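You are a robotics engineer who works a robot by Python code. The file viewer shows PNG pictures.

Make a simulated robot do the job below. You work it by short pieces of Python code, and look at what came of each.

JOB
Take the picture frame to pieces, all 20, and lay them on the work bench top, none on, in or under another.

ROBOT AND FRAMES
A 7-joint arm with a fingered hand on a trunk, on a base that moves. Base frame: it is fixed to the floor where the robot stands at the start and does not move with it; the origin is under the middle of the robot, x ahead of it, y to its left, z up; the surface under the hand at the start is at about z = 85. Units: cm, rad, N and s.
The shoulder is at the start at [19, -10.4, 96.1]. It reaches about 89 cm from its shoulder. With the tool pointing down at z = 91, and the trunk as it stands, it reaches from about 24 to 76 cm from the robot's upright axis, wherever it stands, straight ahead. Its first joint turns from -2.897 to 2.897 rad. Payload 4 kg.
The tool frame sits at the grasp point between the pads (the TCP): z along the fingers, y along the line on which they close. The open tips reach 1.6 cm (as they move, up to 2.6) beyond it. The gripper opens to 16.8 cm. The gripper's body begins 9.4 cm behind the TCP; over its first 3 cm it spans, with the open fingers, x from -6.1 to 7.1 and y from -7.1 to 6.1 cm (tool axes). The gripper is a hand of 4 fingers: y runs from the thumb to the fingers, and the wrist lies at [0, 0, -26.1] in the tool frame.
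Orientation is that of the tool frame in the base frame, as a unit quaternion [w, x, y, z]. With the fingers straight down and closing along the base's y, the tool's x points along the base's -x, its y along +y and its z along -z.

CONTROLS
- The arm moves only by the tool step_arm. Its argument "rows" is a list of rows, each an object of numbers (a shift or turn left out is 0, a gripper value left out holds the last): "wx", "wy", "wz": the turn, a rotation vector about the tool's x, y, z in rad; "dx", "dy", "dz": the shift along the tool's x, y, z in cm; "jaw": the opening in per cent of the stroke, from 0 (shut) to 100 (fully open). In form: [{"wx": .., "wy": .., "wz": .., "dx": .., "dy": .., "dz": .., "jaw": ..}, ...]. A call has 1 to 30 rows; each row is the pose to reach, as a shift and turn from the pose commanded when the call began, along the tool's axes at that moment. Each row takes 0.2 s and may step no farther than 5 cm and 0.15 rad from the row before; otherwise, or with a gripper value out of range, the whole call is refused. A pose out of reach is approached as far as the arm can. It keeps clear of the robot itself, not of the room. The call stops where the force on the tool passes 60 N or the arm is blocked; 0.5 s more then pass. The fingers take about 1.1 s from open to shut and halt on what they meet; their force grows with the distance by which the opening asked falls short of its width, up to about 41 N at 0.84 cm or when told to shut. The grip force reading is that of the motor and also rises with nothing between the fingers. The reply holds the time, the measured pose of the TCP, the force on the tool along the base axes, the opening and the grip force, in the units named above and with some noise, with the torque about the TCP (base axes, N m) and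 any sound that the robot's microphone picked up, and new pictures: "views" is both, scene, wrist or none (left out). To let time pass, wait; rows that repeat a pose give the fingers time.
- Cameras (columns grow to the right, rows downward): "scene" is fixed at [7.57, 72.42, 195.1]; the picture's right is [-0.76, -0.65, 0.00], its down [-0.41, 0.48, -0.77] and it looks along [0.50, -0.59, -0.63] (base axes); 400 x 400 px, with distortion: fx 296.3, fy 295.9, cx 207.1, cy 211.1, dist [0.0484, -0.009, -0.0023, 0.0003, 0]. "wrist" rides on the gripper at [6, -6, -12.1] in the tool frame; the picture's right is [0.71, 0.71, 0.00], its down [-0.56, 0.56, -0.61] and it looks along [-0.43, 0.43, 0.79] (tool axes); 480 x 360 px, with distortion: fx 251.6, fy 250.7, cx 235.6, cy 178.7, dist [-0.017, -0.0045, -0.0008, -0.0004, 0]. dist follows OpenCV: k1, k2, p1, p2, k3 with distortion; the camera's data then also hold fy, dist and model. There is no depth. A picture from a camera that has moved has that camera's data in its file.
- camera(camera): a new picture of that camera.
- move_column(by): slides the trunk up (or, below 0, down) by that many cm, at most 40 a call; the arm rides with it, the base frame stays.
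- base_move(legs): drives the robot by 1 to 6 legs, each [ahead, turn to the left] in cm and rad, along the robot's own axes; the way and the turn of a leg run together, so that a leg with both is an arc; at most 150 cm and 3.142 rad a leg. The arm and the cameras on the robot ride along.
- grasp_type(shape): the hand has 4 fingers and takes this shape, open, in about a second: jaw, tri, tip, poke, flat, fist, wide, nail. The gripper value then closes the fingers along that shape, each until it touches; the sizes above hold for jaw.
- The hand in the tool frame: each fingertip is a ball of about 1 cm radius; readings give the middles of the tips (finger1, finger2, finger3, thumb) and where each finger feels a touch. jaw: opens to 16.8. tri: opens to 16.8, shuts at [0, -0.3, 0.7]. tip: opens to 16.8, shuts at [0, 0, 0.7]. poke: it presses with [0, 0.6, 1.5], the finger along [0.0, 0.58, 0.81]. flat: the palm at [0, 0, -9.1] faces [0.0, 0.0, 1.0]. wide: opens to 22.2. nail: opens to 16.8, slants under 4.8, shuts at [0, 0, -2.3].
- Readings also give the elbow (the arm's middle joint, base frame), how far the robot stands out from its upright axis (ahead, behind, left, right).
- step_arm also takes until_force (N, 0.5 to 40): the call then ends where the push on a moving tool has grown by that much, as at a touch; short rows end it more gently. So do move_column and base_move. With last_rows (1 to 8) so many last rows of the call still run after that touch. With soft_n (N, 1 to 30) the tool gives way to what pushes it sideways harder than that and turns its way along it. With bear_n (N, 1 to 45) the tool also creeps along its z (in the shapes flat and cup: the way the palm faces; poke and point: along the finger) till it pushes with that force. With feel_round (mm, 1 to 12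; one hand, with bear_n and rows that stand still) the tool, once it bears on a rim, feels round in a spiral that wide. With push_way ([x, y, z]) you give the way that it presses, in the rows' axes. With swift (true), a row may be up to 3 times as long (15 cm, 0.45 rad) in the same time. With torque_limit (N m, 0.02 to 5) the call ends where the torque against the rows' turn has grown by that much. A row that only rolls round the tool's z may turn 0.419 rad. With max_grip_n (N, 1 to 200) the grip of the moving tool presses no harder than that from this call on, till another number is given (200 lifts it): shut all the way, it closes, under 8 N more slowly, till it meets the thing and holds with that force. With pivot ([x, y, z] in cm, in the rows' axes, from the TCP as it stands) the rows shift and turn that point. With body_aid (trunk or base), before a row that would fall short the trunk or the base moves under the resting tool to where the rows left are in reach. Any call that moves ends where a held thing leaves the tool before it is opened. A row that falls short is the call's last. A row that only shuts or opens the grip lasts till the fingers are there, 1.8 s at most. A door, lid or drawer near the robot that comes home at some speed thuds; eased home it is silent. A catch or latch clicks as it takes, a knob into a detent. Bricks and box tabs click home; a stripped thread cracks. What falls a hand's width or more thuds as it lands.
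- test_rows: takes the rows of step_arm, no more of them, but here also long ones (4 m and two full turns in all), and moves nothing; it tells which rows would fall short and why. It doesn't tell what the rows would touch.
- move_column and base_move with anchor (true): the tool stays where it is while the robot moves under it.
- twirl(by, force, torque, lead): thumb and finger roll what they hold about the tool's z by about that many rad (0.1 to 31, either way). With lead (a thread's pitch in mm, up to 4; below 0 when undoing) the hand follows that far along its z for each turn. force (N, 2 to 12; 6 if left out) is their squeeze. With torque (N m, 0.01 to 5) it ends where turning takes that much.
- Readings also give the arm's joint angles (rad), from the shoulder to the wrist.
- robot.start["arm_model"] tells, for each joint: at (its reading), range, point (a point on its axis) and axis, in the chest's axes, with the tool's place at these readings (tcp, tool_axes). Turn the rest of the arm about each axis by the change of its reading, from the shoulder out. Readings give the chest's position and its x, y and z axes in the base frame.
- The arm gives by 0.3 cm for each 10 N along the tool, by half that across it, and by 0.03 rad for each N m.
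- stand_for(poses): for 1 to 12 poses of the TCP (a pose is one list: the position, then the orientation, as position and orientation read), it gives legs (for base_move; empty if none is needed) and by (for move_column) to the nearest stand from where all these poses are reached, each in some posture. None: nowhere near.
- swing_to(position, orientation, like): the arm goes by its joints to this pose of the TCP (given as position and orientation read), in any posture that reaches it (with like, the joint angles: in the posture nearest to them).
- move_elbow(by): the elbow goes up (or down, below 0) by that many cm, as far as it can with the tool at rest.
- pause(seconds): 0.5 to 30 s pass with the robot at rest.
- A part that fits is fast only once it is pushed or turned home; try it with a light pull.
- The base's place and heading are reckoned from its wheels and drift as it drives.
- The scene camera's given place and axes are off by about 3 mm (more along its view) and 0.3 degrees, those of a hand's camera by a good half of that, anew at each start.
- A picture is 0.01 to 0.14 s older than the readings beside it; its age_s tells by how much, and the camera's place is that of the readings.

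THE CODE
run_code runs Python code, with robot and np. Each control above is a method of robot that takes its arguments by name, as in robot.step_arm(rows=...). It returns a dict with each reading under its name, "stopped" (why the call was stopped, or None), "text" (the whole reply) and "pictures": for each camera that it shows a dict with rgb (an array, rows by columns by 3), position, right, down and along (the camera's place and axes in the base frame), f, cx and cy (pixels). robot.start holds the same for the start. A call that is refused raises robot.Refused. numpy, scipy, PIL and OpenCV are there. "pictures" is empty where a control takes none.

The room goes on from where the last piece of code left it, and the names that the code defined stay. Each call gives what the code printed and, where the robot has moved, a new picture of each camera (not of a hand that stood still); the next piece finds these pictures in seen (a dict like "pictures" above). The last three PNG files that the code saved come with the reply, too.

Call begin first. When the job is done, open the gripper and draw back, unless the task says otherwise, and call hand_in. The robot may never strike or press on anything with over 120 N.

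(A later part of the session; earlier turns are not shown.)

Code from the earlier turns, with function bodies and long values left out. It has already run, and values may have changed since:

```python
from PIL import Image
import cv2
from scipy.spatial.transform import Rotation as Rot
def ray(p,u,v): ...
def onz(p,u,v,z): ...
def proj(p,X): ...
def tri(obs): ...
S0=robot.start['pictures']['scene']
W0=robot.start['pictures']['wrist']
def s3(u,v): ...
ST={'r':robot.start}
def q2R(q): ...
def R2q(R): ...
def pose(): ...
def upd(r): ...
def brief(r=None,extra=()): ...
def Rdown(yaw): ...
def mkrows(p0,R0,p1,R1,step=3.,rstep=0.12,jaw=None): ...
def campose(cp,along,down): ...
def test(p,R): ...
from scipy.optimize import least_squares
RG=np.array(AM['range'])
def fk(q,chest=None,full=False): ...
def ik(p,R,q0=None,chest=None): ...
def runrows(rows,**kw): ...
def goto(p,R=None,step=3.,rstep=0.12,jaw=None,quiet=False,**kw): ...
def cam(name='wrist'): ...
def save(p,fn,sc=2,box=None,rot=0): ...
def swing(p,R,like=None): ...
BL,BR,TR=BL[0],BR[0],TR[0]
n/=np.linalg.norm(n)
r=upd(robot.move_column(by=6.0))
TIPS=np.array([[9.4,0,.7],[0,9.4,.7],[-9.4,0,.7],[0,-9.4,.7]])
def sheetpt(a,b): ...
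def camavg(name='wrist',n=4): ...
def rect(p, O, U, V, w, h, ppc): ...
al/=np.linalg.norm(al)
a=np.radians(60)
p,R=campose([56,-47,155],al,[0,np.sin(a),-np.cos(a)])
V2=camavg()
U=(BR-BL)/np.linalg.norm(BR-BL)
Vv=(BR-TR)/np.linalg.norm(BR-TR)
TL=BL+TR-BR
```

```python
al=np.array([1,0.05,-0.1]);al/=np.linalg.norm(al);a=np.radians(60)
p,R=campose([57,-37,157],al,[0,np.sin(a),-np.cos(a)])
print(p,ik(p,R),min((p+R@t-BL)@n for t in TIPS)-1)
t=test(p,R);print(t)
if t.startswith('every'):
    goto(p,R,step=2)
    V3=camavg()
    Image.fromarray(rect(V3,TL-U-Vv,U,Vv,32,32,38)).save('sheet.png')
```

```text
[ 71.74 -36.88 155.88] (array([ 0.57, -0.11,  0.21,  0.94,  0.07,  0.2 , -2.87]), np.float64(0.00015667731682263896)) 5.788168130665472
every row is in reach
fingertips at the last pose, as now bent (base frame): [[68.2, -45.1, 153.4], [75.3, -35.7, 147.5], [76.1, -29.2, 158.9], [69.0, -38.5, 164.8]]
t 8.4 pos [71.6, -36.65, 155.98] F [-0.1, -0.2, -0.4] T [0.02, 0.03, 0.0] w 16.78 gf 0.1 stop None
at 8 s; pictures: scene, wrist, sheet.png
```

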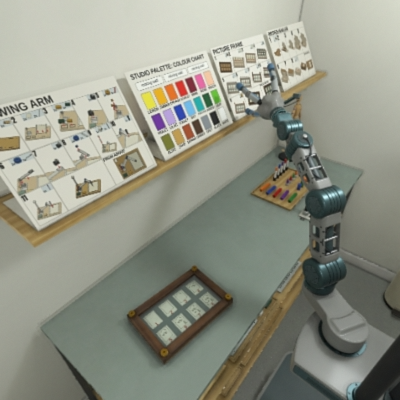

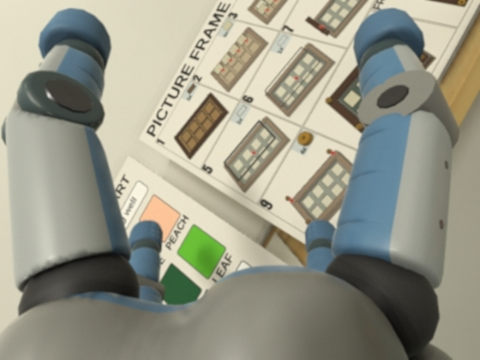

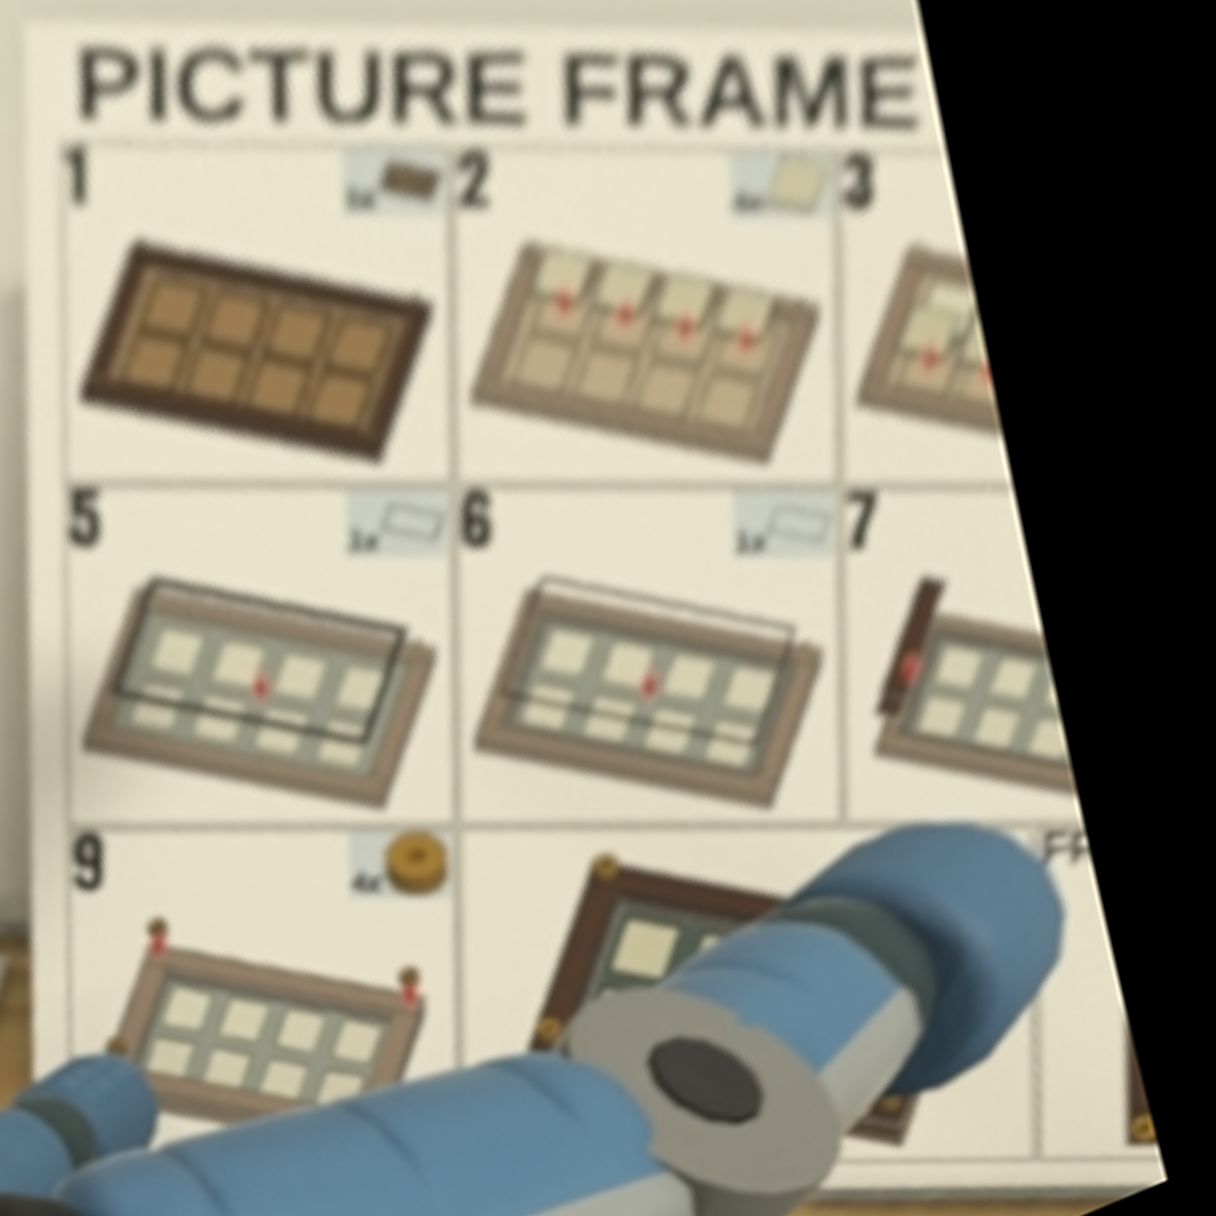

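```python
a=np.radians(60)
p,R=campose([38,-33,152],[1,-0.25,0.0],[0,np.sin(a),-np.cos(a)])
goto(p,R)
pt=np.array([45,8,116.]);Rt=Rdown(0)
qb,e=ik(pt,Rt,robot.start['joint angles']);print(qb,e)
qa=np.array(ST['r']['joint angles'])
for s in np.linspace(0,1,8):
    a_,b_,pts=fk(qa+(qb-qa)*s,full=True);print(a_,pts[3],pts[5])
```

```text
t 10.2 pos [52.17, -37.43, 152.48] F [0.9, -0.6, 0.0] T [-0.02, 0.01, 0.0] w 16.78 gf 0.0 stop None
[ 0.61 -1.21 -0.04  1.54 -0.    1.64 -0.97] 3.689616829424547e-05
[ 52.16 -37.42 152.38] [ 12.72  -4.31 135.09] [ 35.34 -19.25 144.19]
[ 59.96 -32.03 145.54] [ 13.53  -6.2  135.56] [ 38.55 -17.19 144.19]
[ 64.91 -24.17 138.48] [ 14.68  -7.69 135.94] [ 41.4  -14.36 144.1 ]
[ 66.37 -15.15 131.7 ] [ 16.08  -8.73 136.22] [ 43.73 -10.82 143.9 ]
[ 64.33  -6.39 125.68] [ 17.59  -9.28 136.41] [ 45.37  -6.66 143.59]
[ 59.36   0.85 120.86] [ 19.11  -9.33 136.5 ] [ 46.2   -2.03 143.19]
[ 52.5    5.74 117.56] [ 20.5   -8.88 136.49] [ 46.1    2.92 142.69]
[ 45.   8. 116.] [ 21.66  -8.   136.39] [ 44.99   8.   142.08]
at 10 s; pictures: scene, wrist
```

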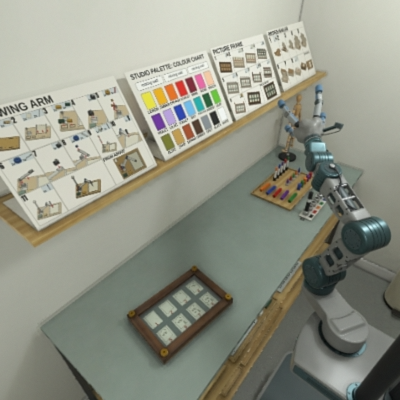

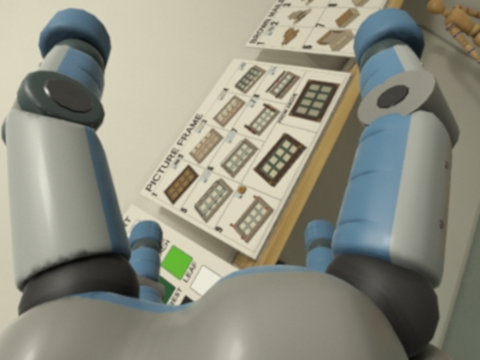

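```python
swing(pt,Rt,qb)
goto([52,15,108],Rdown(0)); A1=camavg()
goto([45,8,96],Rdown(0)); A2=camavg()
save(A1,'a1.png',2.5);save(A2,'a2.png',2.5)
```

```text
t 12.7 pos [44.87, 7.98, 115.89] F [0.5, -0.1, 0.7] T [0.02, 0.0, -0.01] w 16.78 gf 0.0 stop None ('joint angles', [0.579, -1.169, -0.061, 1.564, -0.033, 1.639, -0.942])
t 14.2 pos [52.13, 15.08, 108.01] F [-0.1, 0.2, 0.3] T [0.0, 0.01, 0.0] w 16.78 gf 0.1 stop None
t 15.8 pos [45.06, 7.92, 95.93] F [0.0, 0.4, -1.1] T [0.0, 0.01, -0.02] w 16.78 gf 0.1 stop None
at 16 s; pictures: scene, wrist, a1.png, a2.png
```

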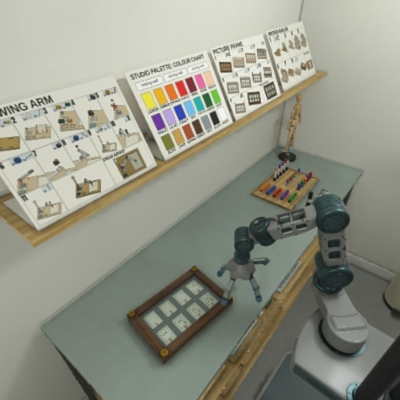

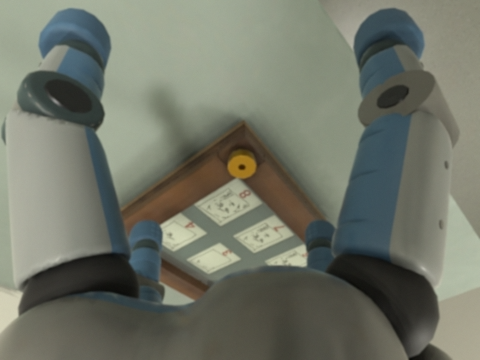

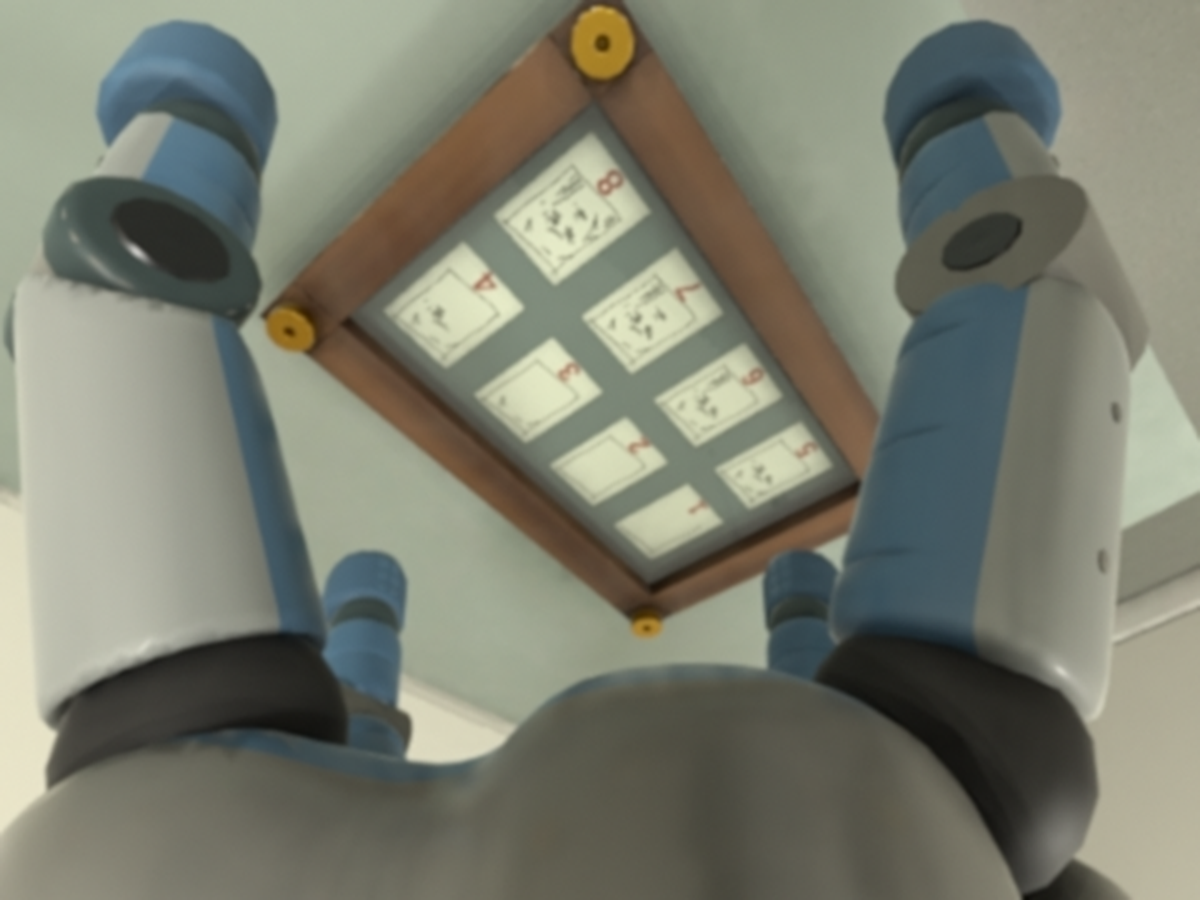

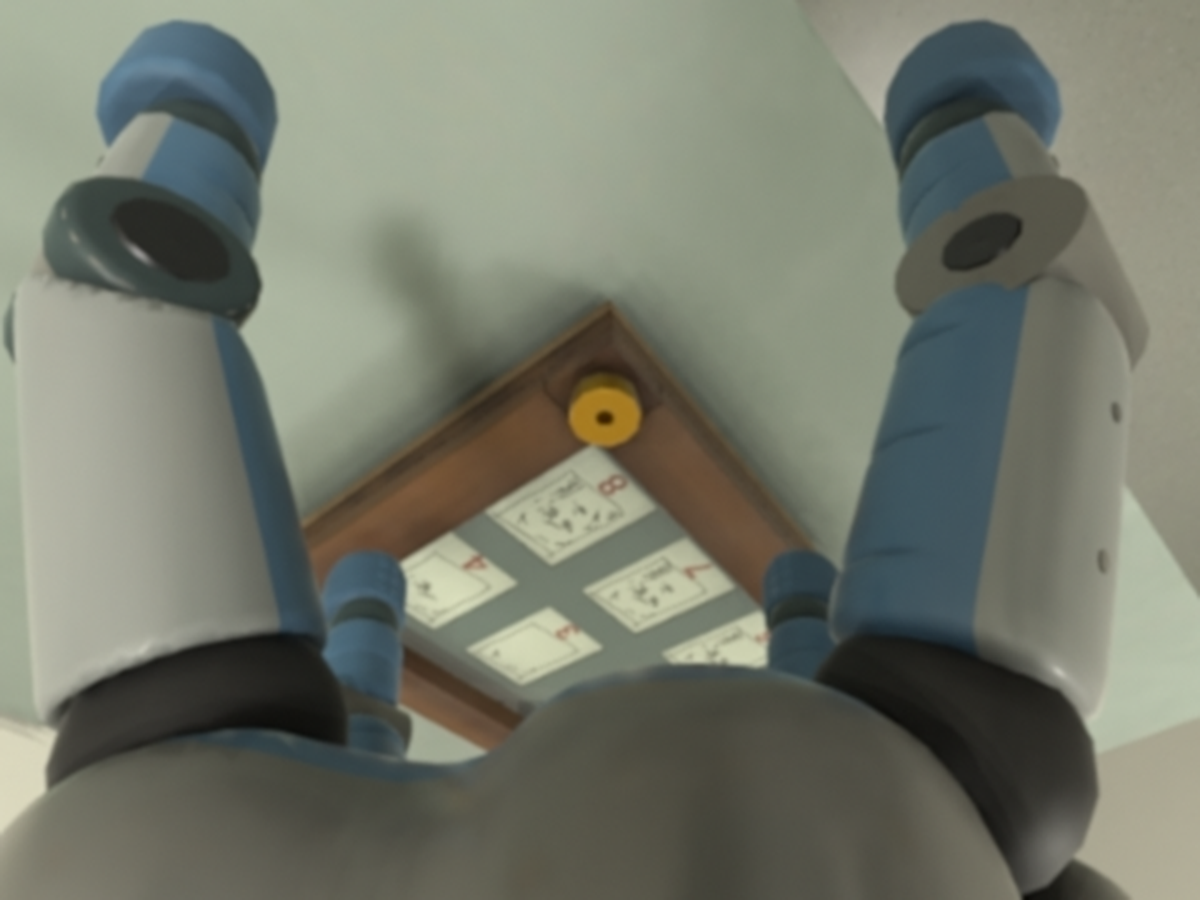

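```python
def k(u,v,sc=2.5): return ((u+.5)/sc-.5,(v+.5)/sc-.5)
print('nut c',tri([(A1,*k(603,43)),(A2,*k(605,417)),(W0,235,134.5)]))
print('nut b',tri([(A1,*k(290,331)),(W0,145,199),(S0,*s3(584,804))]))
print('nut a',tri([(A1,*k(647,628)),(S0,*s3(394,940))]))
print('win8 corner',tri([(A1,*k(556,285)),(A2,*k(553,565))]))
print('win7 corner',tri([(A1,*k(632,373)),(A2,*k(636,633))]))
print('win4 corner',tri([(A1,*k(524,309)),(A2,*k(517,582))]))
print('base corner',onz(A2,*k(610,303),85))
# low side view : tilt the hand
al=np.array([0.15,1,-0.55]);al/=np.linalg.norm(al)
p,R=campose(np.array([52,10,87])-24*al,al,[0,0,1])
print(p,R[:,2],ik(p,R),[p+R@t for t in TIPS]);print(test(p,R))
```

```text
nut c (array([47.62, 11.35, 89.9 ]), [array([-1.1, -0.4]), array([-0.4, -0.9]), array([1. , 0.7])])
nut b (array([68.8 ,  8.98, 89.58]), [array([-0.7, -0.4]), array([0.1, 0.4]), array([-0. ,  0.2])])
nut a (array([72.28, 42.  , 89.98]), [array([-0.3,  0.3]), array([0.1, 0.2])])
win8 corner (array([57.83, 18.27, 86.25]), [array([-0.3, -0. ]), array([0.3, 0. ])])
win7 corner (array([58.66, 25.61, 86.3 ]), [array([-0.2,  0. ]), array([0.2, 0. ])])
win4 corner (array([60.33, 18.  , 86.08]), [array([-0.5, -0. ]), array([0.5, 0. ])])
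base corner [45.99 10.13 85.  ]
[50.75  1.64 90.79] [ 0.06  0.4  -0.92] (array([ 1.11, -1.18,  0.44,  1.94, -0.5 ,  0.61, -1.82]), np.float64(0.00015502489797018565)) [array([43.31, -3.12, 87.48]), array([45.12,  8.92, 92.81]), array([58.26,  6.95, 92.81]), array([56.46, -5.09, 87.48])]
every row is in reach
fingertips at the last pose, as now bent (base frame): [[43.3, -3.0, 87.6], [45.1, 8.9, 92.9], [58.1, 7.0, 92.9], [56.3, -4.9, 87.6]]
at 16 s; pictures: scene, wrist
```

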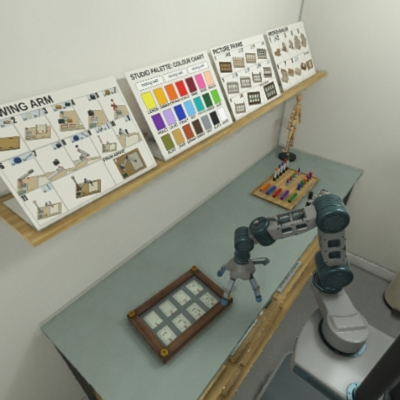

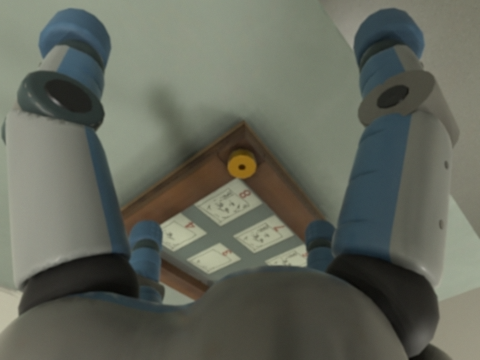

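```python
goto([50,-1,100])
goto(p+[0,-2,8],R)
goto(p+[0,-2,1.8],R,until_force=5)
A3=camavg(n=6); save(A3,'a3.png',5,box=(120,80,360,280),rot=180)
```

```text
t 17.1 pos [49.81, -0.91, 100.15] F [-0.6, -0.7, 0.9] T [0.0, -0.01, -0.05] w 16.78 gf 0.1 stop None
t 19.0 pos [50.86, -0.4, 98.82] F [-0.3, 0.5, 0.3] T [0.03, 0.0, -0.01] w 16.78 gf 0.1 stop None
t 21.9 pos [50.72, -0.32, 92.46] F [0.0, 0.1, 0.4] T [0.02, 0.02, 0.01] w 16.78 gf 0.1 stop None
at 22 s; pictures: scene, wrist, a3.png
```

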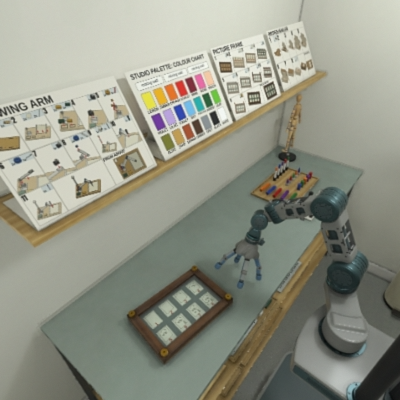

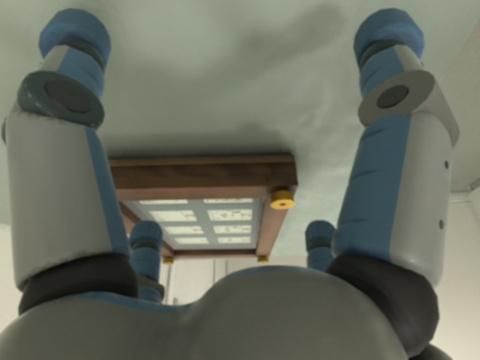

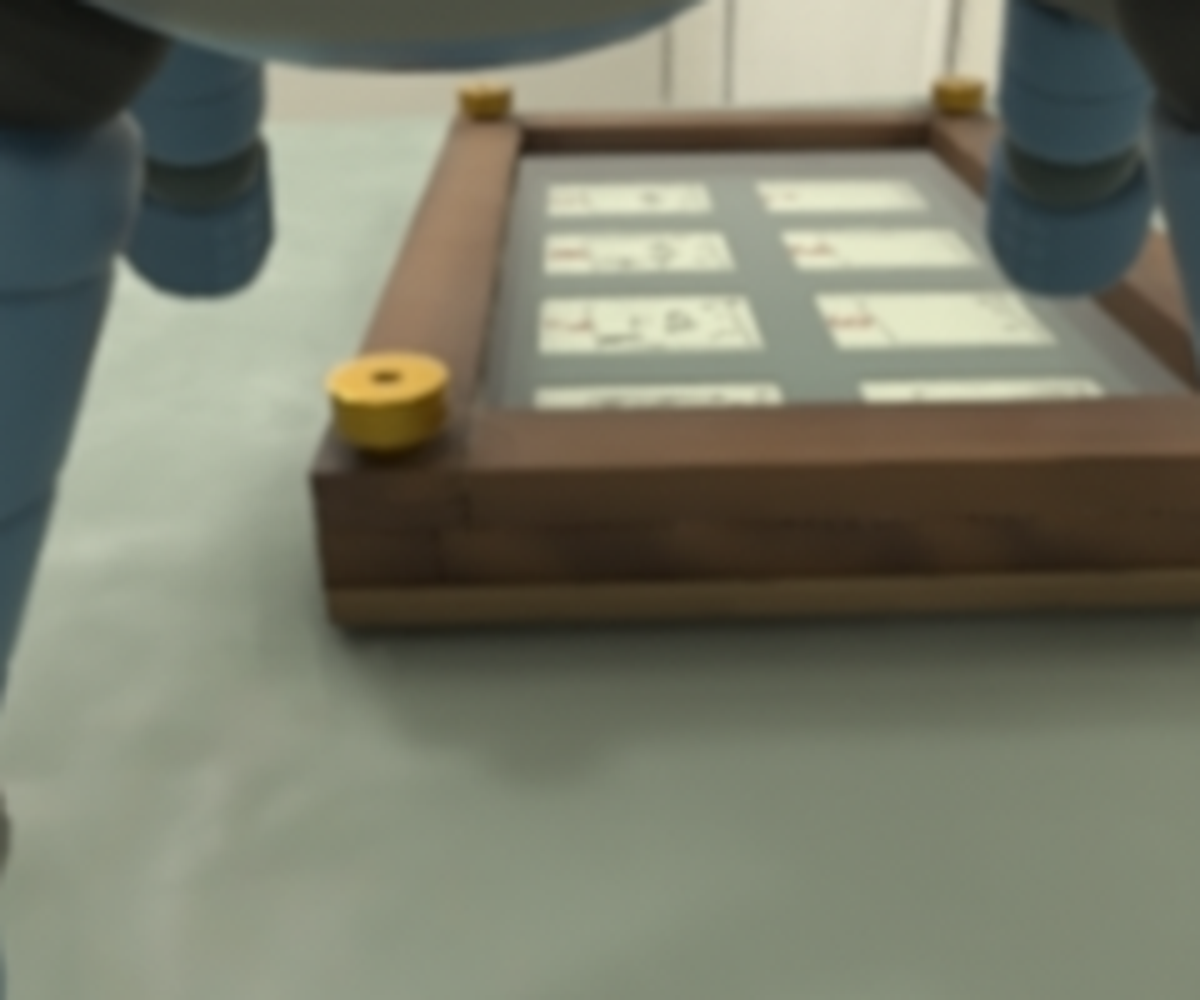

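```python
goto(pose()[0]+[0,0,10])
goto([45,10,118],Rdown(0))
goto([40,22,120],Rdown(1.6)); B1=cam()
print(ST['r']['joint angles'],ST['r']['stands out'])
al=np.array([-0.75,-0.1,-0.8]);
p,R=campose([42,30,132],al,[0,0,1]);print(p,R[:,2],ik(p,R));print(test(p,R))
save(B1,'b1.png',2,rot=180)
```

```text
t 23.2 pos [50.66, -0.34, 102.41] F [0.1, -0.2, 1.5] T [-0.01, 0.03, 0.01] w 16.78 gf 0.1 stop None
t 24.9 pos [46.48, 7.36, 114.63] F [0.0, 0.4, -1.2] T [0.01, 0.03, 0.02] w 16.78 gf 0.1 stop None
t 25.5 pos [46.14, 8.19, 114.85] F [-0.5, -0.8, 0.0] T [0.02, -0.01, 0.0] w 16.78 gf 0.1 stop None
[0.278, -0.407, -0.037, 1.567, -1.478, 1.491, -0.175] [56.6, 25.5, 26.7, 26.7]
[ 32.46  28.73 120.78] [-0.1  -0.01 -1.  ] (array([-0.25, -0.6 , -0.08,  1.59, -1.44,  1.52, -1.77]), np.float64(6.87889832006911))
would fall short: row 1, 2, 3, 4, 5, 6 (row 1: joint 5 at its end (1 is at the shoulder); short by 3.7 cm and 0.332 rad; another posture of the arm reaches the last pose; with body_aid the robot looks for a place from which the rows are in reach)
fingertips at the last pose, as now bent (base frame): [[39.6, 23.3, 119.5], [26.6, 21.6, 120.8], [24.9, 34.6, 120.8], [37.8, 36.3, 119.4]]
at 26 s; pictures: scene, wrist, b1.png
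```

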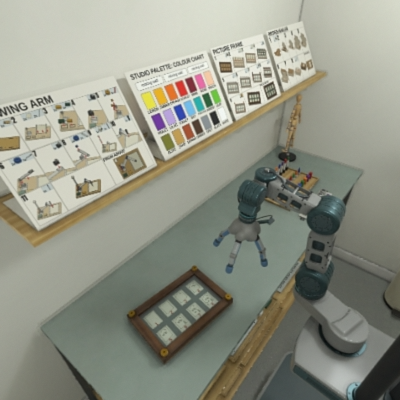

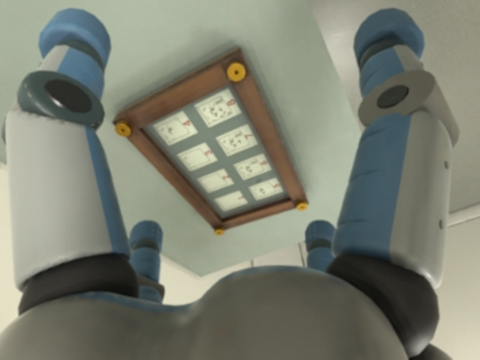

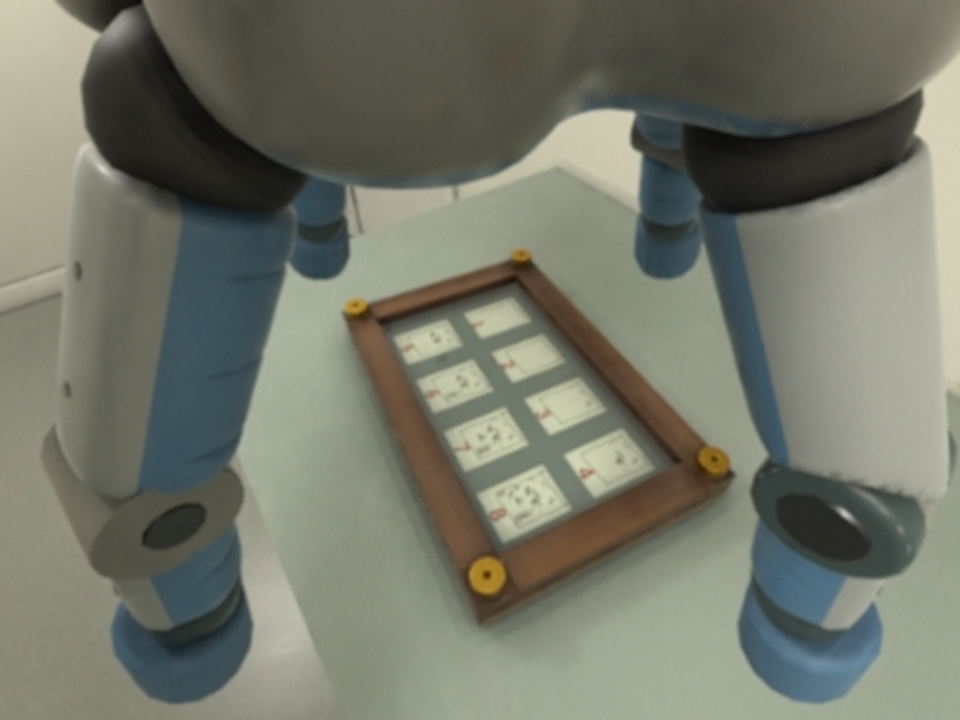

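```python
def goto(p,R=None,step=3.,rstep=0.12,jaw=None,quiet=False,**kw):
    for it in range(6):
        p0,R0=pose()
        R1=R0 if R is None else R
        rows=mkrows(p0,R0,p,R1,step,rstep,jaw)
        r=runrows(rows[:30],**kw)
        if r['stopped'] or len(rows)<=30: break
    p0,R0=pose()
    err=np.linalg.norm(p0-np.array(p));ea=np.linalg.norm(Rot.from_matrix(R0.T@R1).as_rotvec())
    r['bad']=(err>0.8 or ea>0.05)
    if r['bad'] and not r['stopped']: print('!!SHORT',round(err,2),round(ea,3),r['joint angles'])
    if not quiet or r['stopped']: brief()
    if 'sound' in r: print('SOUND',r['sound'])
    return r
def ik0(p,R,q7=None):
    best=None
    for s7 in ((-2,0,2) if q7 is None else (q7,)):
        q0=np.array([0.5-np.arctan2(p[1]-ST['r']['robot x, y, heading'][1],p[0]),-1.0,0.2,1.4,0,1.3,s7])
        def f(q):
            a,b=fk(q); return np.r_[a-p,30*Rot.from_matrix(b.T@R).as_rotvec(),0.5*q[4],0.02*(q-q0)]
        s=least_squares(f,q0,bounds=(RG[:,0]+0.03,RG[:,1]-0.03))
        c=np.linalg.norm(s.fun[:7])
        if best is None or c<best[2]-1e-3: best=(s.x,np.linalg.norm(s.fun[:6]),c)
    return best[:2]
pt=np.array([36,30,116.]);Rt=Rdown(2.5)
qb,e=ik0(pt,Rt);print(qb,e)
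qa=np.array(ST['r']['joint angles'])
for s in np.linspace(0,1,6):
    a_,b_,pts=fk(qa+(qb-qa)*s,full=True);print(a_,pts[3],pts[5])
```

```text
[-0.02 -1.12  0.03  1.46 -0.    1.65 -2.92] 0.00023532079353598688
[ 45.98   8.13 114.87] [ 24.46  -4.28 136.35] [ 45.     5.9  140.83]
[ 46.42  13.28 115.09] [ 24.92  -2.68 136.31] [ 45.14  11.61 141.08]
[ 45.59  18.23 115.33] [ 25.15  -0.97 136.27] [ 44.24  17.08 141.35]
[ 43.52  22.8  115.58] [ 25.14   0.79 136.22] [ 42.36  22.08 141.62]
[ 40.28  26.78 115.8 ] [ 24.86   2.57 136.17] [ 39.57  26.44 141.87]
[ 36.  30. 116.] [ 24.31   4.3  136.12] [ 36.01  30.   142.08]
at 26 s; pictures: none, as the robot has not moved
```

```python
swing(pt,Rt,qb); B2=cam(); save(B2,'b2.png',2,rot=180)
```

```text
t 28.8 pos [36.09, 30.12, 116.07] F [0.0, 0.0, -0.3] T [0.02, 0.03, 0.0] w 16.78 gf 0.0 stop None ('joint angles', [-0.059, -1.079, 0.003, 1.489, 0.003, 1.649, -2.936])
at 29 s; pictures: scene, wrist, b2.png
```

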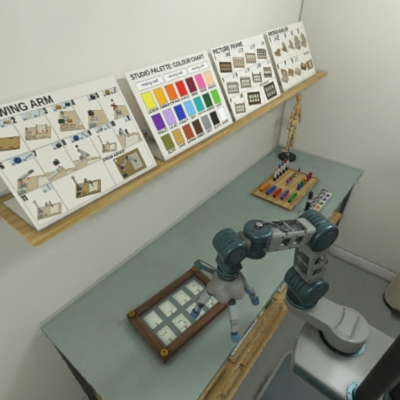

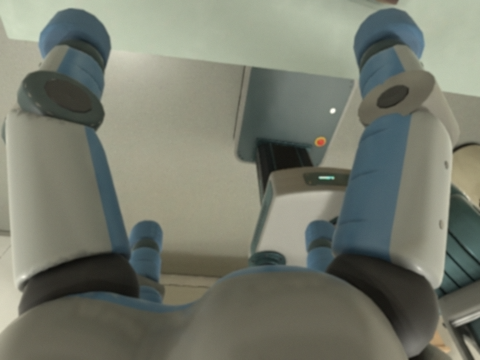

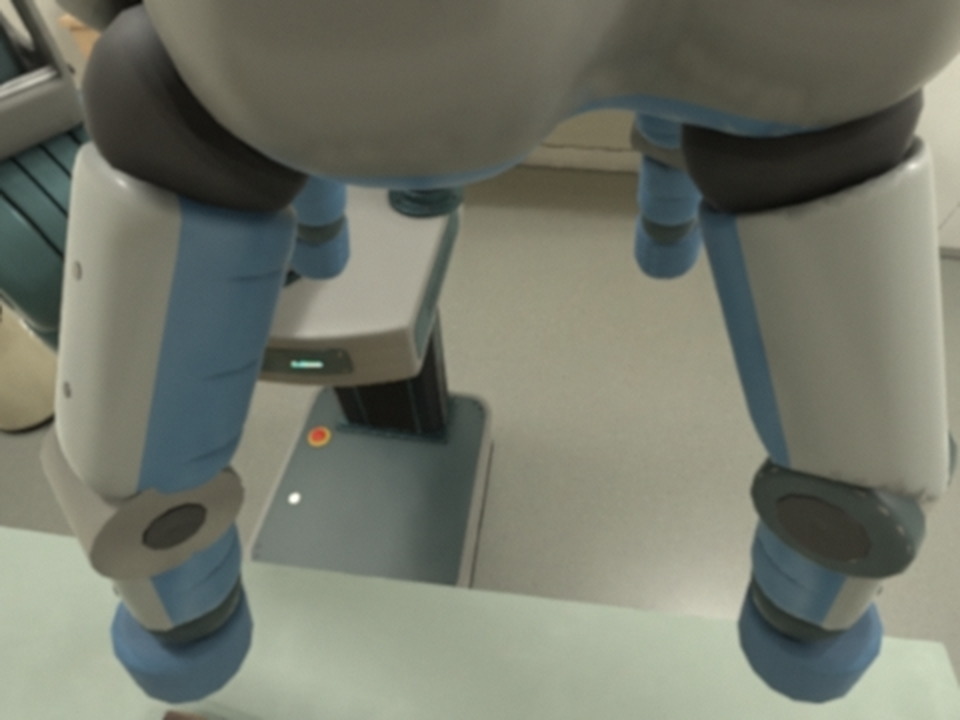

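```python
for u,v in ((10,38),(240,65),(470,93)): print(onz(B2,u,v,85))
pt=np.array([42,0,108.]);Rt=Rdown(0.3)
qb,e=ik0(pt,Rt);print(qb,e)
swing(pt,Rt,qb)
r=upd(robot.base_move(legs=[[-12,0],[0,np.pi/2],[14,0],[0,-np.pi/2]]));brief(r,['robot x, y, heading'])
```

```text
[33.36 64.73 85.  ]
[34.24 28.98 85.  ]
[ 35.78 -11.65  85.  ]
[ 0.73 -1.17 -0.24  2.01  0.    1.37 -1.43] 3.324143446214382e-05
t 31.0 pos [41.92, -0.04, 107.99] F [-0.3, 0.1, 0.2] T [0.0, -0.05, 0.04] w 16.78 gf 0.0 stop None ('joint angles', [0.703, -1.133, -0.251, 2.026, 0.0, 1.37, -1.438])
t 40.7 pos [30.75, 12.95, 108.01] F [-0.9, 0.6, 0.3] T [0.04, -0.03, -0.02] w 16.78 gf 0.1 stop None ('robot x, y, heading', [-11.64, 14.92, -0.036])
at 41 s; pictures: scene, wrist
```

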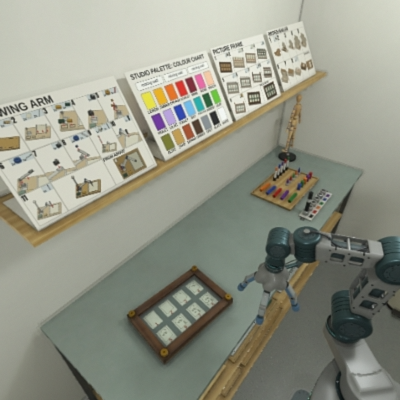

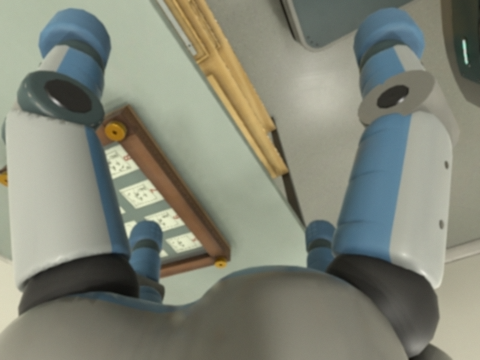

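```python
r=upd(robot.base_move(legs=[[0,0.036],[15.5,0]],until_force=10));brief(r,['robot x, y, heading','stands out']);print(r['text'])
```

```text
t 44.9 pos [46.2, 14.72, 107.9] F [0.3, 0.4, -0.8] T [0.06, 0.03, -0.01] w 16.78 gf 0.0 stop None ('robot x, y, heading', [3.86, 14.88, 0.002]) ('stands out', [52.4, 26.2, 26.7, 26.7])
t: 44.9
position: [46.2, 14.72, 107.9]
orientation: [-0.002, -0.15, 0.989, -0.001]
force: [0.3, 0.4, -0.8]
wrist_torque: [0.06, 0.03, -0.01]
gripper_width: 16.78
grasp_force: 0.0
shape: jaw
fingertips: [[9.33, 0.03, 0.71], [0.01, 9.28, 0.79], [-9.28, 0.0, 0.65], [0.05, -9.32, 0.71]]
joint angles: [0.702, -1.133, -0.25, 2.026, 0.002, 1.37, -1.443]
elbow: [20.17, 2.93, 136.3]
trunk travel left (down, up): [-58.5, 0.5]
robot x, y, heading: [3.86, 14.88, 0.002]
stands out: [52.4, 26.2, 26.7, 26.7]
chest position: [4.23, 14.68, 110.03]
chest axes: [[1.0, 0.0008, -0.0005], [-0.0008, 1.0, 0.0], [0.0005, 0.0, 1.0]]
at 45 s; pictures: scene, wrist
```

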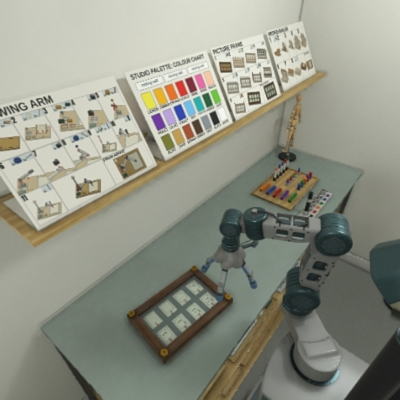

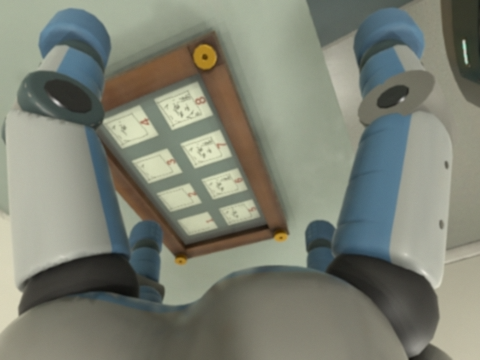

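```python
def shape(s):
    r=upd(robot.grasp_type(shape=s)); return r
def jaw(j,n=1,**kw):
    return runrows([dict(jaw=float(j))]*n,**kw)
for s in ('tip','nail'):
    shape(s)
    for j in (100,60,40,30,25,20,15,10,5,0):
        r=jaw(j,2); print(s,j,r['gripper_width'],r['grasp_force'],r['fingertips'])
        if s=='nail' and j==20: save(cam(),'n20.png',2)
        if s=='tip' and j==20: save(cam(),'t20.png',2)
```

```text
tip 100 16.78 0.0 [[12.26, 0.01, -1.18], [0.01, 9.28, 0.79], [-12.35, 0.09, -1.13], [0.05, -9.32, 0.71]]
tip 60 10.02 0.0 [[12.3, -0.02, -1.36], [0.0, 6.02, 0.71], [-12.41, 0.01, -1.22], [-0.03, -6.03, 0.75]]
tip 40 6.62 0.2 [[12.3, -0.02, -1.36], [-0.01, 4.21, 0.63], [-12.41, 0.01, -1.22], [-0.02, -4.21, 0.71]]
tip 30 4.96 0.1 [[12.3, -0.02, -1.36], [-0.04, 3.32, 0.55], [-12.41, 0.01, -1.22], [0.05, -3.49, 0.68]]
tip 25 4.18 0.2 [[12.4, 0.04, -1.24], [0.02, 3.06, 0.66], [-12.39, -0.01, -1.2], [0.08, -3.03, 0.69]]
tip 20 3.38 0.0 [[12.28, -0.02, -1.14], [-0.08, 2.46, 0.59], [-12.29, -0.01, -1.21], [-0.01, -2.61, 0.49]]
tip 15 2.62 0.1 [[12.28, -0.02, -1.14], [0.04, 1.97, 0.49], [-12.29, -0.01, -1.21], [0.05, -2.04, 0.67]]
tip 10 1.56 0.1 [[12.41, -0.03, -1.2], [-0.01, 1.61, 0.73], [-12.4, 0.06, -1.22], [-0.02, -1.77, 0.7]]
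tip 5 1.02 0.1 [[12.01, 0.0, -0.89], [-0.02, 0.54, 0.22], [-11.95, 0.05, -0.93], [0.06, -0.96, 0.44]]
tip 0 0.0 41.6 [[11.57, 0.0, -0.61], [-0.01, 0.69, 0.59], [-11.62, 0.02, -0.61], [-0.03, -0.53, 0.5]]
nail 100 16.75 0.1 [[12.42, 0.05, -1.33], [-0.03, 9.27, 0.69], [-12.46, 0.0, -1.26], [-0.03, -9.29, 0.66]]
nail 60 9.99 0.1 [[12.33, -0.03, -1.37], [0.01, 5.83, 0.65], [-12.35, -0.09, -1.31], [-0.02, -5.88, 0.69]]
nail 40 6.86 0.1 [[12.15, 0.01, -1.14], [-0.05, 3.24, 0.02], [-12.21, -0.03, -1.11], [0.04, -3.73, 0.2]]
nail 30 5.05 0.1 [[12.37, 0.05, -1.24], [-0.02, 3.42, -1.98], [-12.44, 0.04, -1.3], [-0.09, -3.57, -2.06]]
nail 25 4.15 0.1 [[12.37, 0.05, -1.24], [0.02, 2.98, -2.43], [-12.44, 0.04, -1.3], [-0.03, -3.04, -2.28]]
nail 20 3.32 0.0 [[12.44, 0.01, -1.21], [0.0, 2.43, -2.37], [-12.48, 0.08, -1.22], [0.09, -2.59, -2.38]]
nail 15 2.61 0.0 [[12.38, 0.03, -1.23], [0.0, 2.05, -2.37], [-12.37, 0.0, -1.31], [0.0, -2.23, -2.47]]
nail 10 1.69 0.1 [[12.38, -0.02, -1.18], [-0.13, 1.72, -2.36], [-12.39, 0.01, -1.17], [0.01, -1.75, -2.41]]
nail 5 0.98 0.1 [[12.44, 0.03, -1.31], [0.07, 1.21, -2.46], [-12.41, 0.0, -1.31], [0.05, -1.41, -2.48]]
nail 0 0.01 40.7 [[11.82, -0.01, -0.72], [-0.03, 0.5, -2.43], [-11.78, -0.01, -0.69], [0.04, -0.68, -2.5]]
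at 70 s; pictures: scene, wrist, t20.png, n20.png
```

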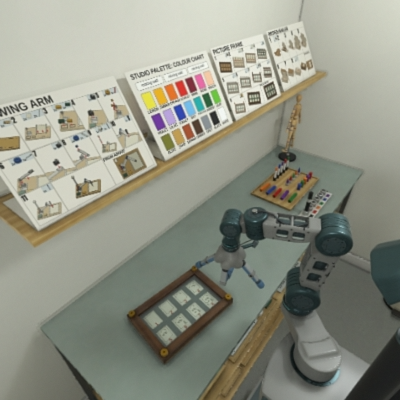

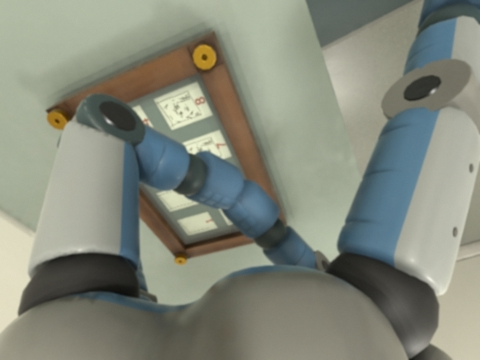

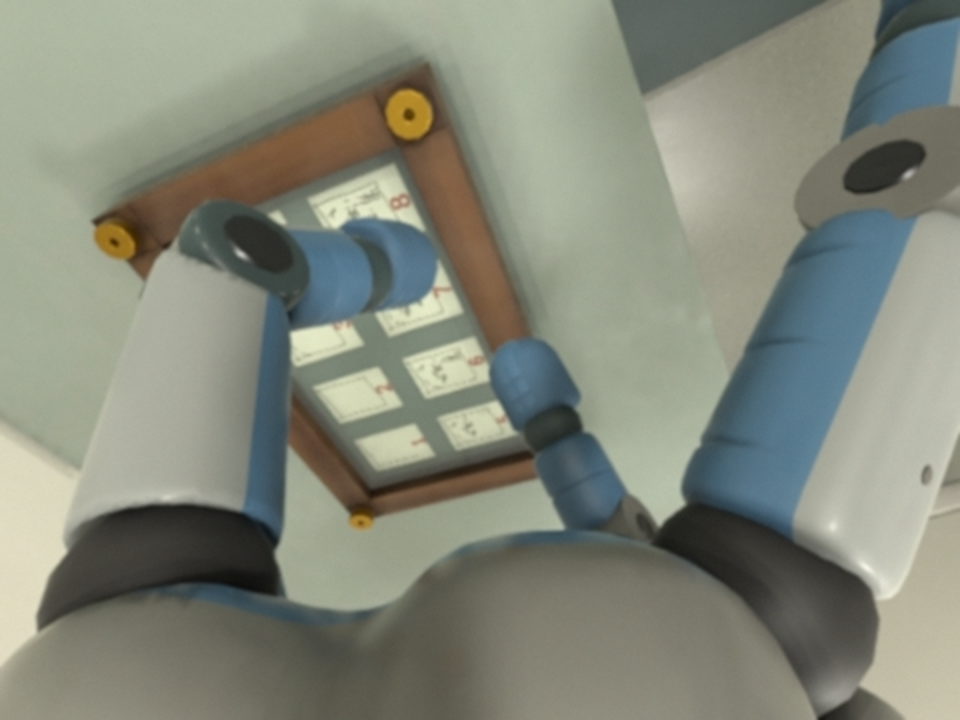

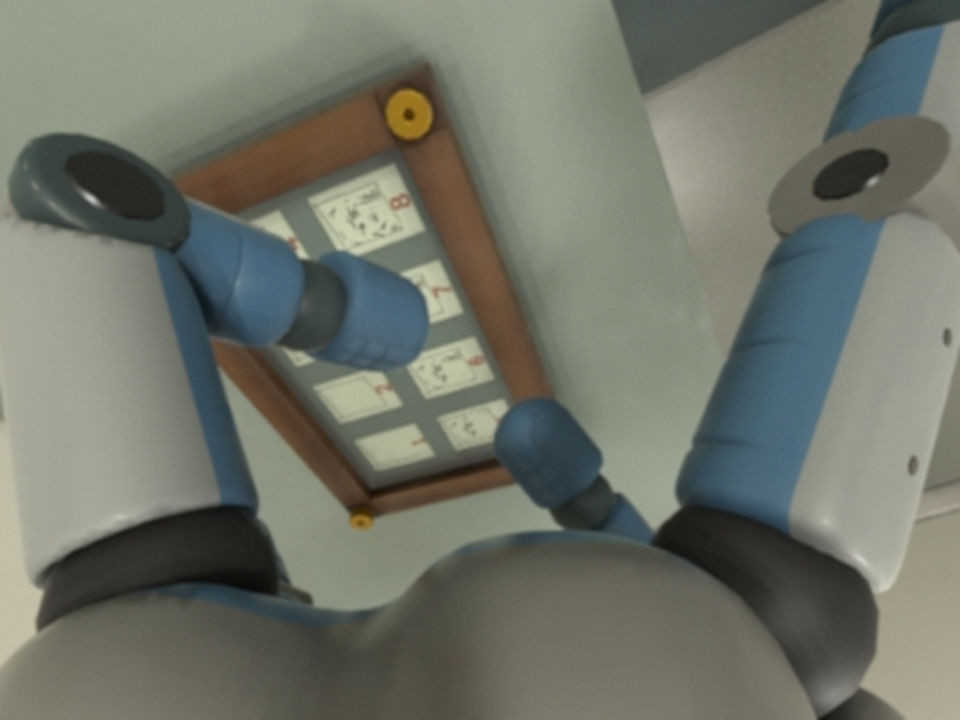

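```python
shape('jaw')
def look(n=3):
    ps=[];P=[];Q=[]
    for i in range(n):
        r=robot.camera(camera='wrist');ps.append(r['pictures']['wrist'])
    p=dict(ps[-1]); p['rgb']=np.clip(np.mean([x['rgb'] for x in ps],0)+.5,0,255).astype(np.uint8)
    for k_ in ('position','right','down','along'): p[k_]=np.mean([x[k_] for x in ps],0)
    return p
NUT={'c':np.array([47.6,11.35,89.8]),'b':np.array([68.6,9.0,89.8]),'a':np.array([72.3,42,89.8]),'d':np.array([51.4,44.3,89.8])}
CV=[]
for pp,yaw in (([47,11,97],0.0),([47,11,97],0.8),([49,11,98],1.6),([49,12,97],-0.8),([47,13,97],-1.6),([50,16,105],-1.2),([56,14,106],0),([64,10,98],0),([66,10,98],-1.0),([60,22,106],0.6),([66,36,98],0),([68,39,97],0.8),([52,40,98],0.8),([50,42,98],0.0),([52,38,100],1.6)):
    r=goto(pp,Rdown(yaw),quiet=True)
    if r['bad']: break
    robot.pause(seconds=0.5)
    CV.append(look())
print(len(CV),ST['r']['joint angles'])
tiles=[]
for p in CV:
    im=p['rgb'].copy()
    for nme,X in NUT.items():
        if (X-p['position'])@p['along']>3:
            u,v=proj(p,X)[0]
            if abs(u)<1000 and abs(v)<1000: cv2.circle(im,(int(u),int(v)),2,(255,0,0),-1)
    tiles.append(im[:300,80:400])
while len(tiles)%5: tiles.append(tiles[0]*0)
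Image.fromarray(np.vstack([np.hstack(tiles[i:i+5]) for i in range(0,len(tiles),5)])).save('cal.png')
```

```text
15 [0.335, -1.164, 0.297, 1.676, -0.01, 1.166, -2.332]
at 110 s; pictures: scene, wrist, cal.png
```

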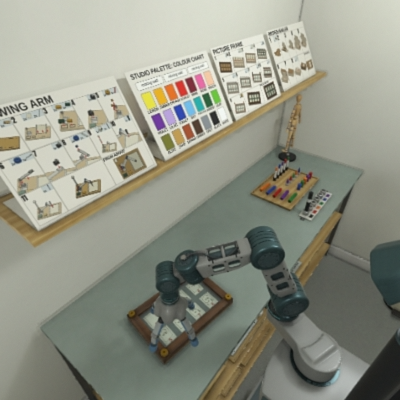

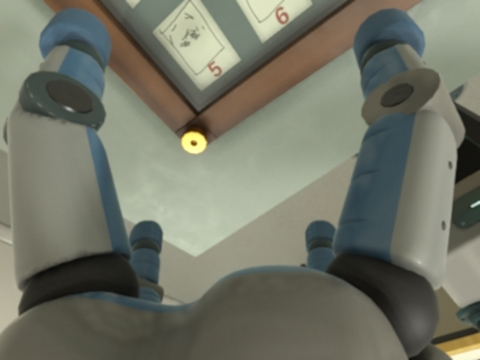

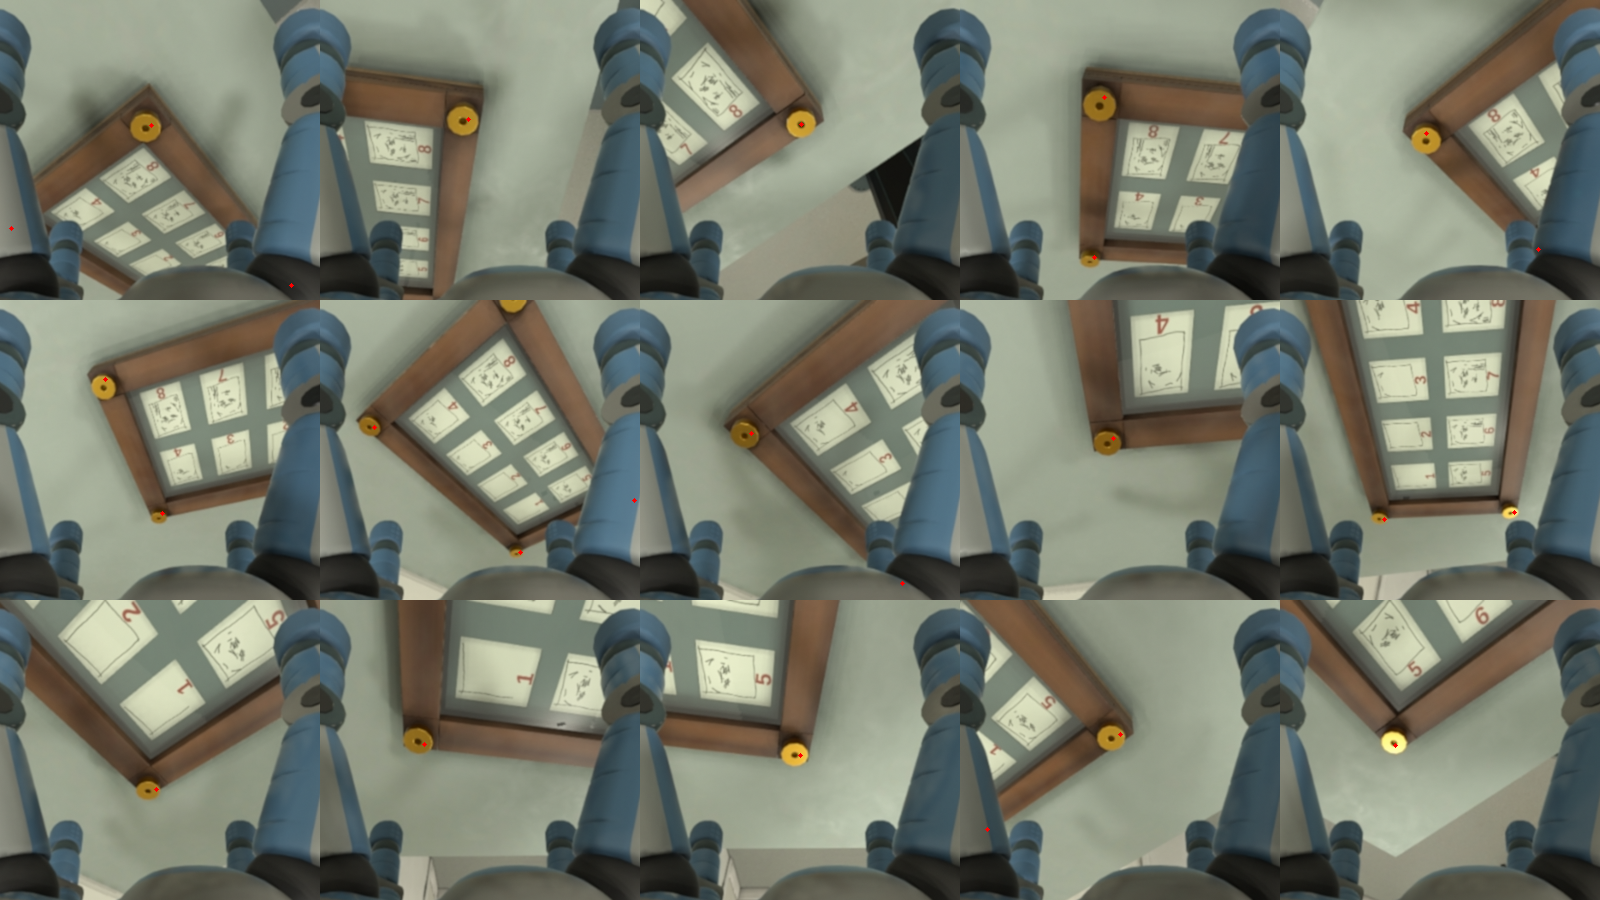

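```python
from scipy import ndimage as ndi
def findnut(p,X,rad=2.2):
    if (X-p['position'])@p['along']<3: return None
    u,v=proj(p,X)[0]
    if not(100<u<380 and 12<v<262): return None
    d=np.linalg.norm(X-p['position']);R_=int(rad*p['f']/d)+3
    u0,v0=max(0,int(u)-R_),max(0,int(v)-R_)
    sub=p['rgb'][v0:int(v)+R_+1,u0:int(u)+R_+1].astype(float)
    S=4;sub=cv2.resize(sub,None,fx=S,fy=S,interpolation=cv2.INTER_CUBIC)
    y=(sub[...,0]+sub[...,1])/2-sub[...,2]
    if y.max()<60: return None
    m=y>0.72*np.percentile(y,97)
    lab,nn=ndi.label(m)
    if nn==0: return None
    i=1+np.argmax(ndi.sum(m,lab,range(1,nn+1)));m=lab==i
    f=ndi.binary_fill_holes(m);h=f&~m
    if h.sum()<6: return None
    lab,nn=ndi.label(h);i=1+np.argmax(ndi.sum(h,lab,range(1,nn+1)));h=lab==i
    cy,cx=ndi.center_of_mass(h)
    return np.array([u0+(cx+.5)/S-.5,v0+(cy+.5)/S-.5])
obs=[]
for i,p in enumerate(CV):
    for nme,X in NUT.items():
        uv=findnut(p,X)
        if uv is not None: obs.append((i,nme,uv))
print(len(obs))
def corr(p,c):
    Rc=np.c_[p['right'],p['down'],p['along']]
    q=dict(p);q['position']=p['position']+Rc@c[:3];Rn=Rc@Rot.from_rotvec(c[3:6]).as_matrix()
    q['right'],q['down'],q['along']=Rn.T
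    return q
names=list(NUT)
def f(x):
    c=x[:6];X=x[6:].reshape(-1,3)
    return np.r_[np.concatenate([proj(corr(CV[i],c),X[names.index(nm)])[0]-uv for i,nm,uv in obs])/0.7,c[:3]/0.2,c[3:]/0.0035]
s=least_squares(f,np.r_[np.zeros(6),np.concatenate([NUT[n_] for n_ in names])])
CC=s.x[:6];print(CC[:3],CC[3:]*57.3);print(dict(zip(names,s.x[6:].reshape(-1,3))))
for (i,nm,uv),e in zip(obs,s.fun[:-6].reshape(-1,2)): print(i,nm,e*0.7,end=' | ')
NUT=dict(zip(names,s.x[6:].reshape(-1,3)))
for a_,b_ in ('cb','ba','ad','dc'): d=NUT[b_]-NUT[a_];print(np.linalg.norm(d),np.degrees(np.arctan2(d[1],d[0])))
```

```text
14
[ 0.12 -0.17 -0.13] [0.09 0.08 0.04]
{'c': array([47.89, 11.07, 90.01]), 'b': array([68.69,  8.48, 89.95]), 'a': array([72.6, 41.2, 90.1]), 'd': array([51.84, 43.75, 90.09])}
0 c [-0.37  1.13] | 1 c [ 0.81 -0.72] | 2 c [-0.7  -0.38] | 3 c [ 0.18 -0.35] | 4 c [-0.33  1.03] | 5 c [ 0.25 -1.36] | 6 b [0.19 1.06] | 7 b [-0.   -0.71] | 8 b [-0.16  0.06] | 10 a [-0.01 -0.02] | 11 a [-0.    0.02] | 12 d [-0.38  0.25] | 13 d [0.23 0.04] | 14 d [ 0.5 -0.2] | 20.964670512903165 -7.1006370236339915
32.95526179714856 83.17977038445328
20.914974150162692 173.00575134340977
32.91595198056637 -96.90627447007489
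at 110 s; pictures: none, as the robot has not moved
```

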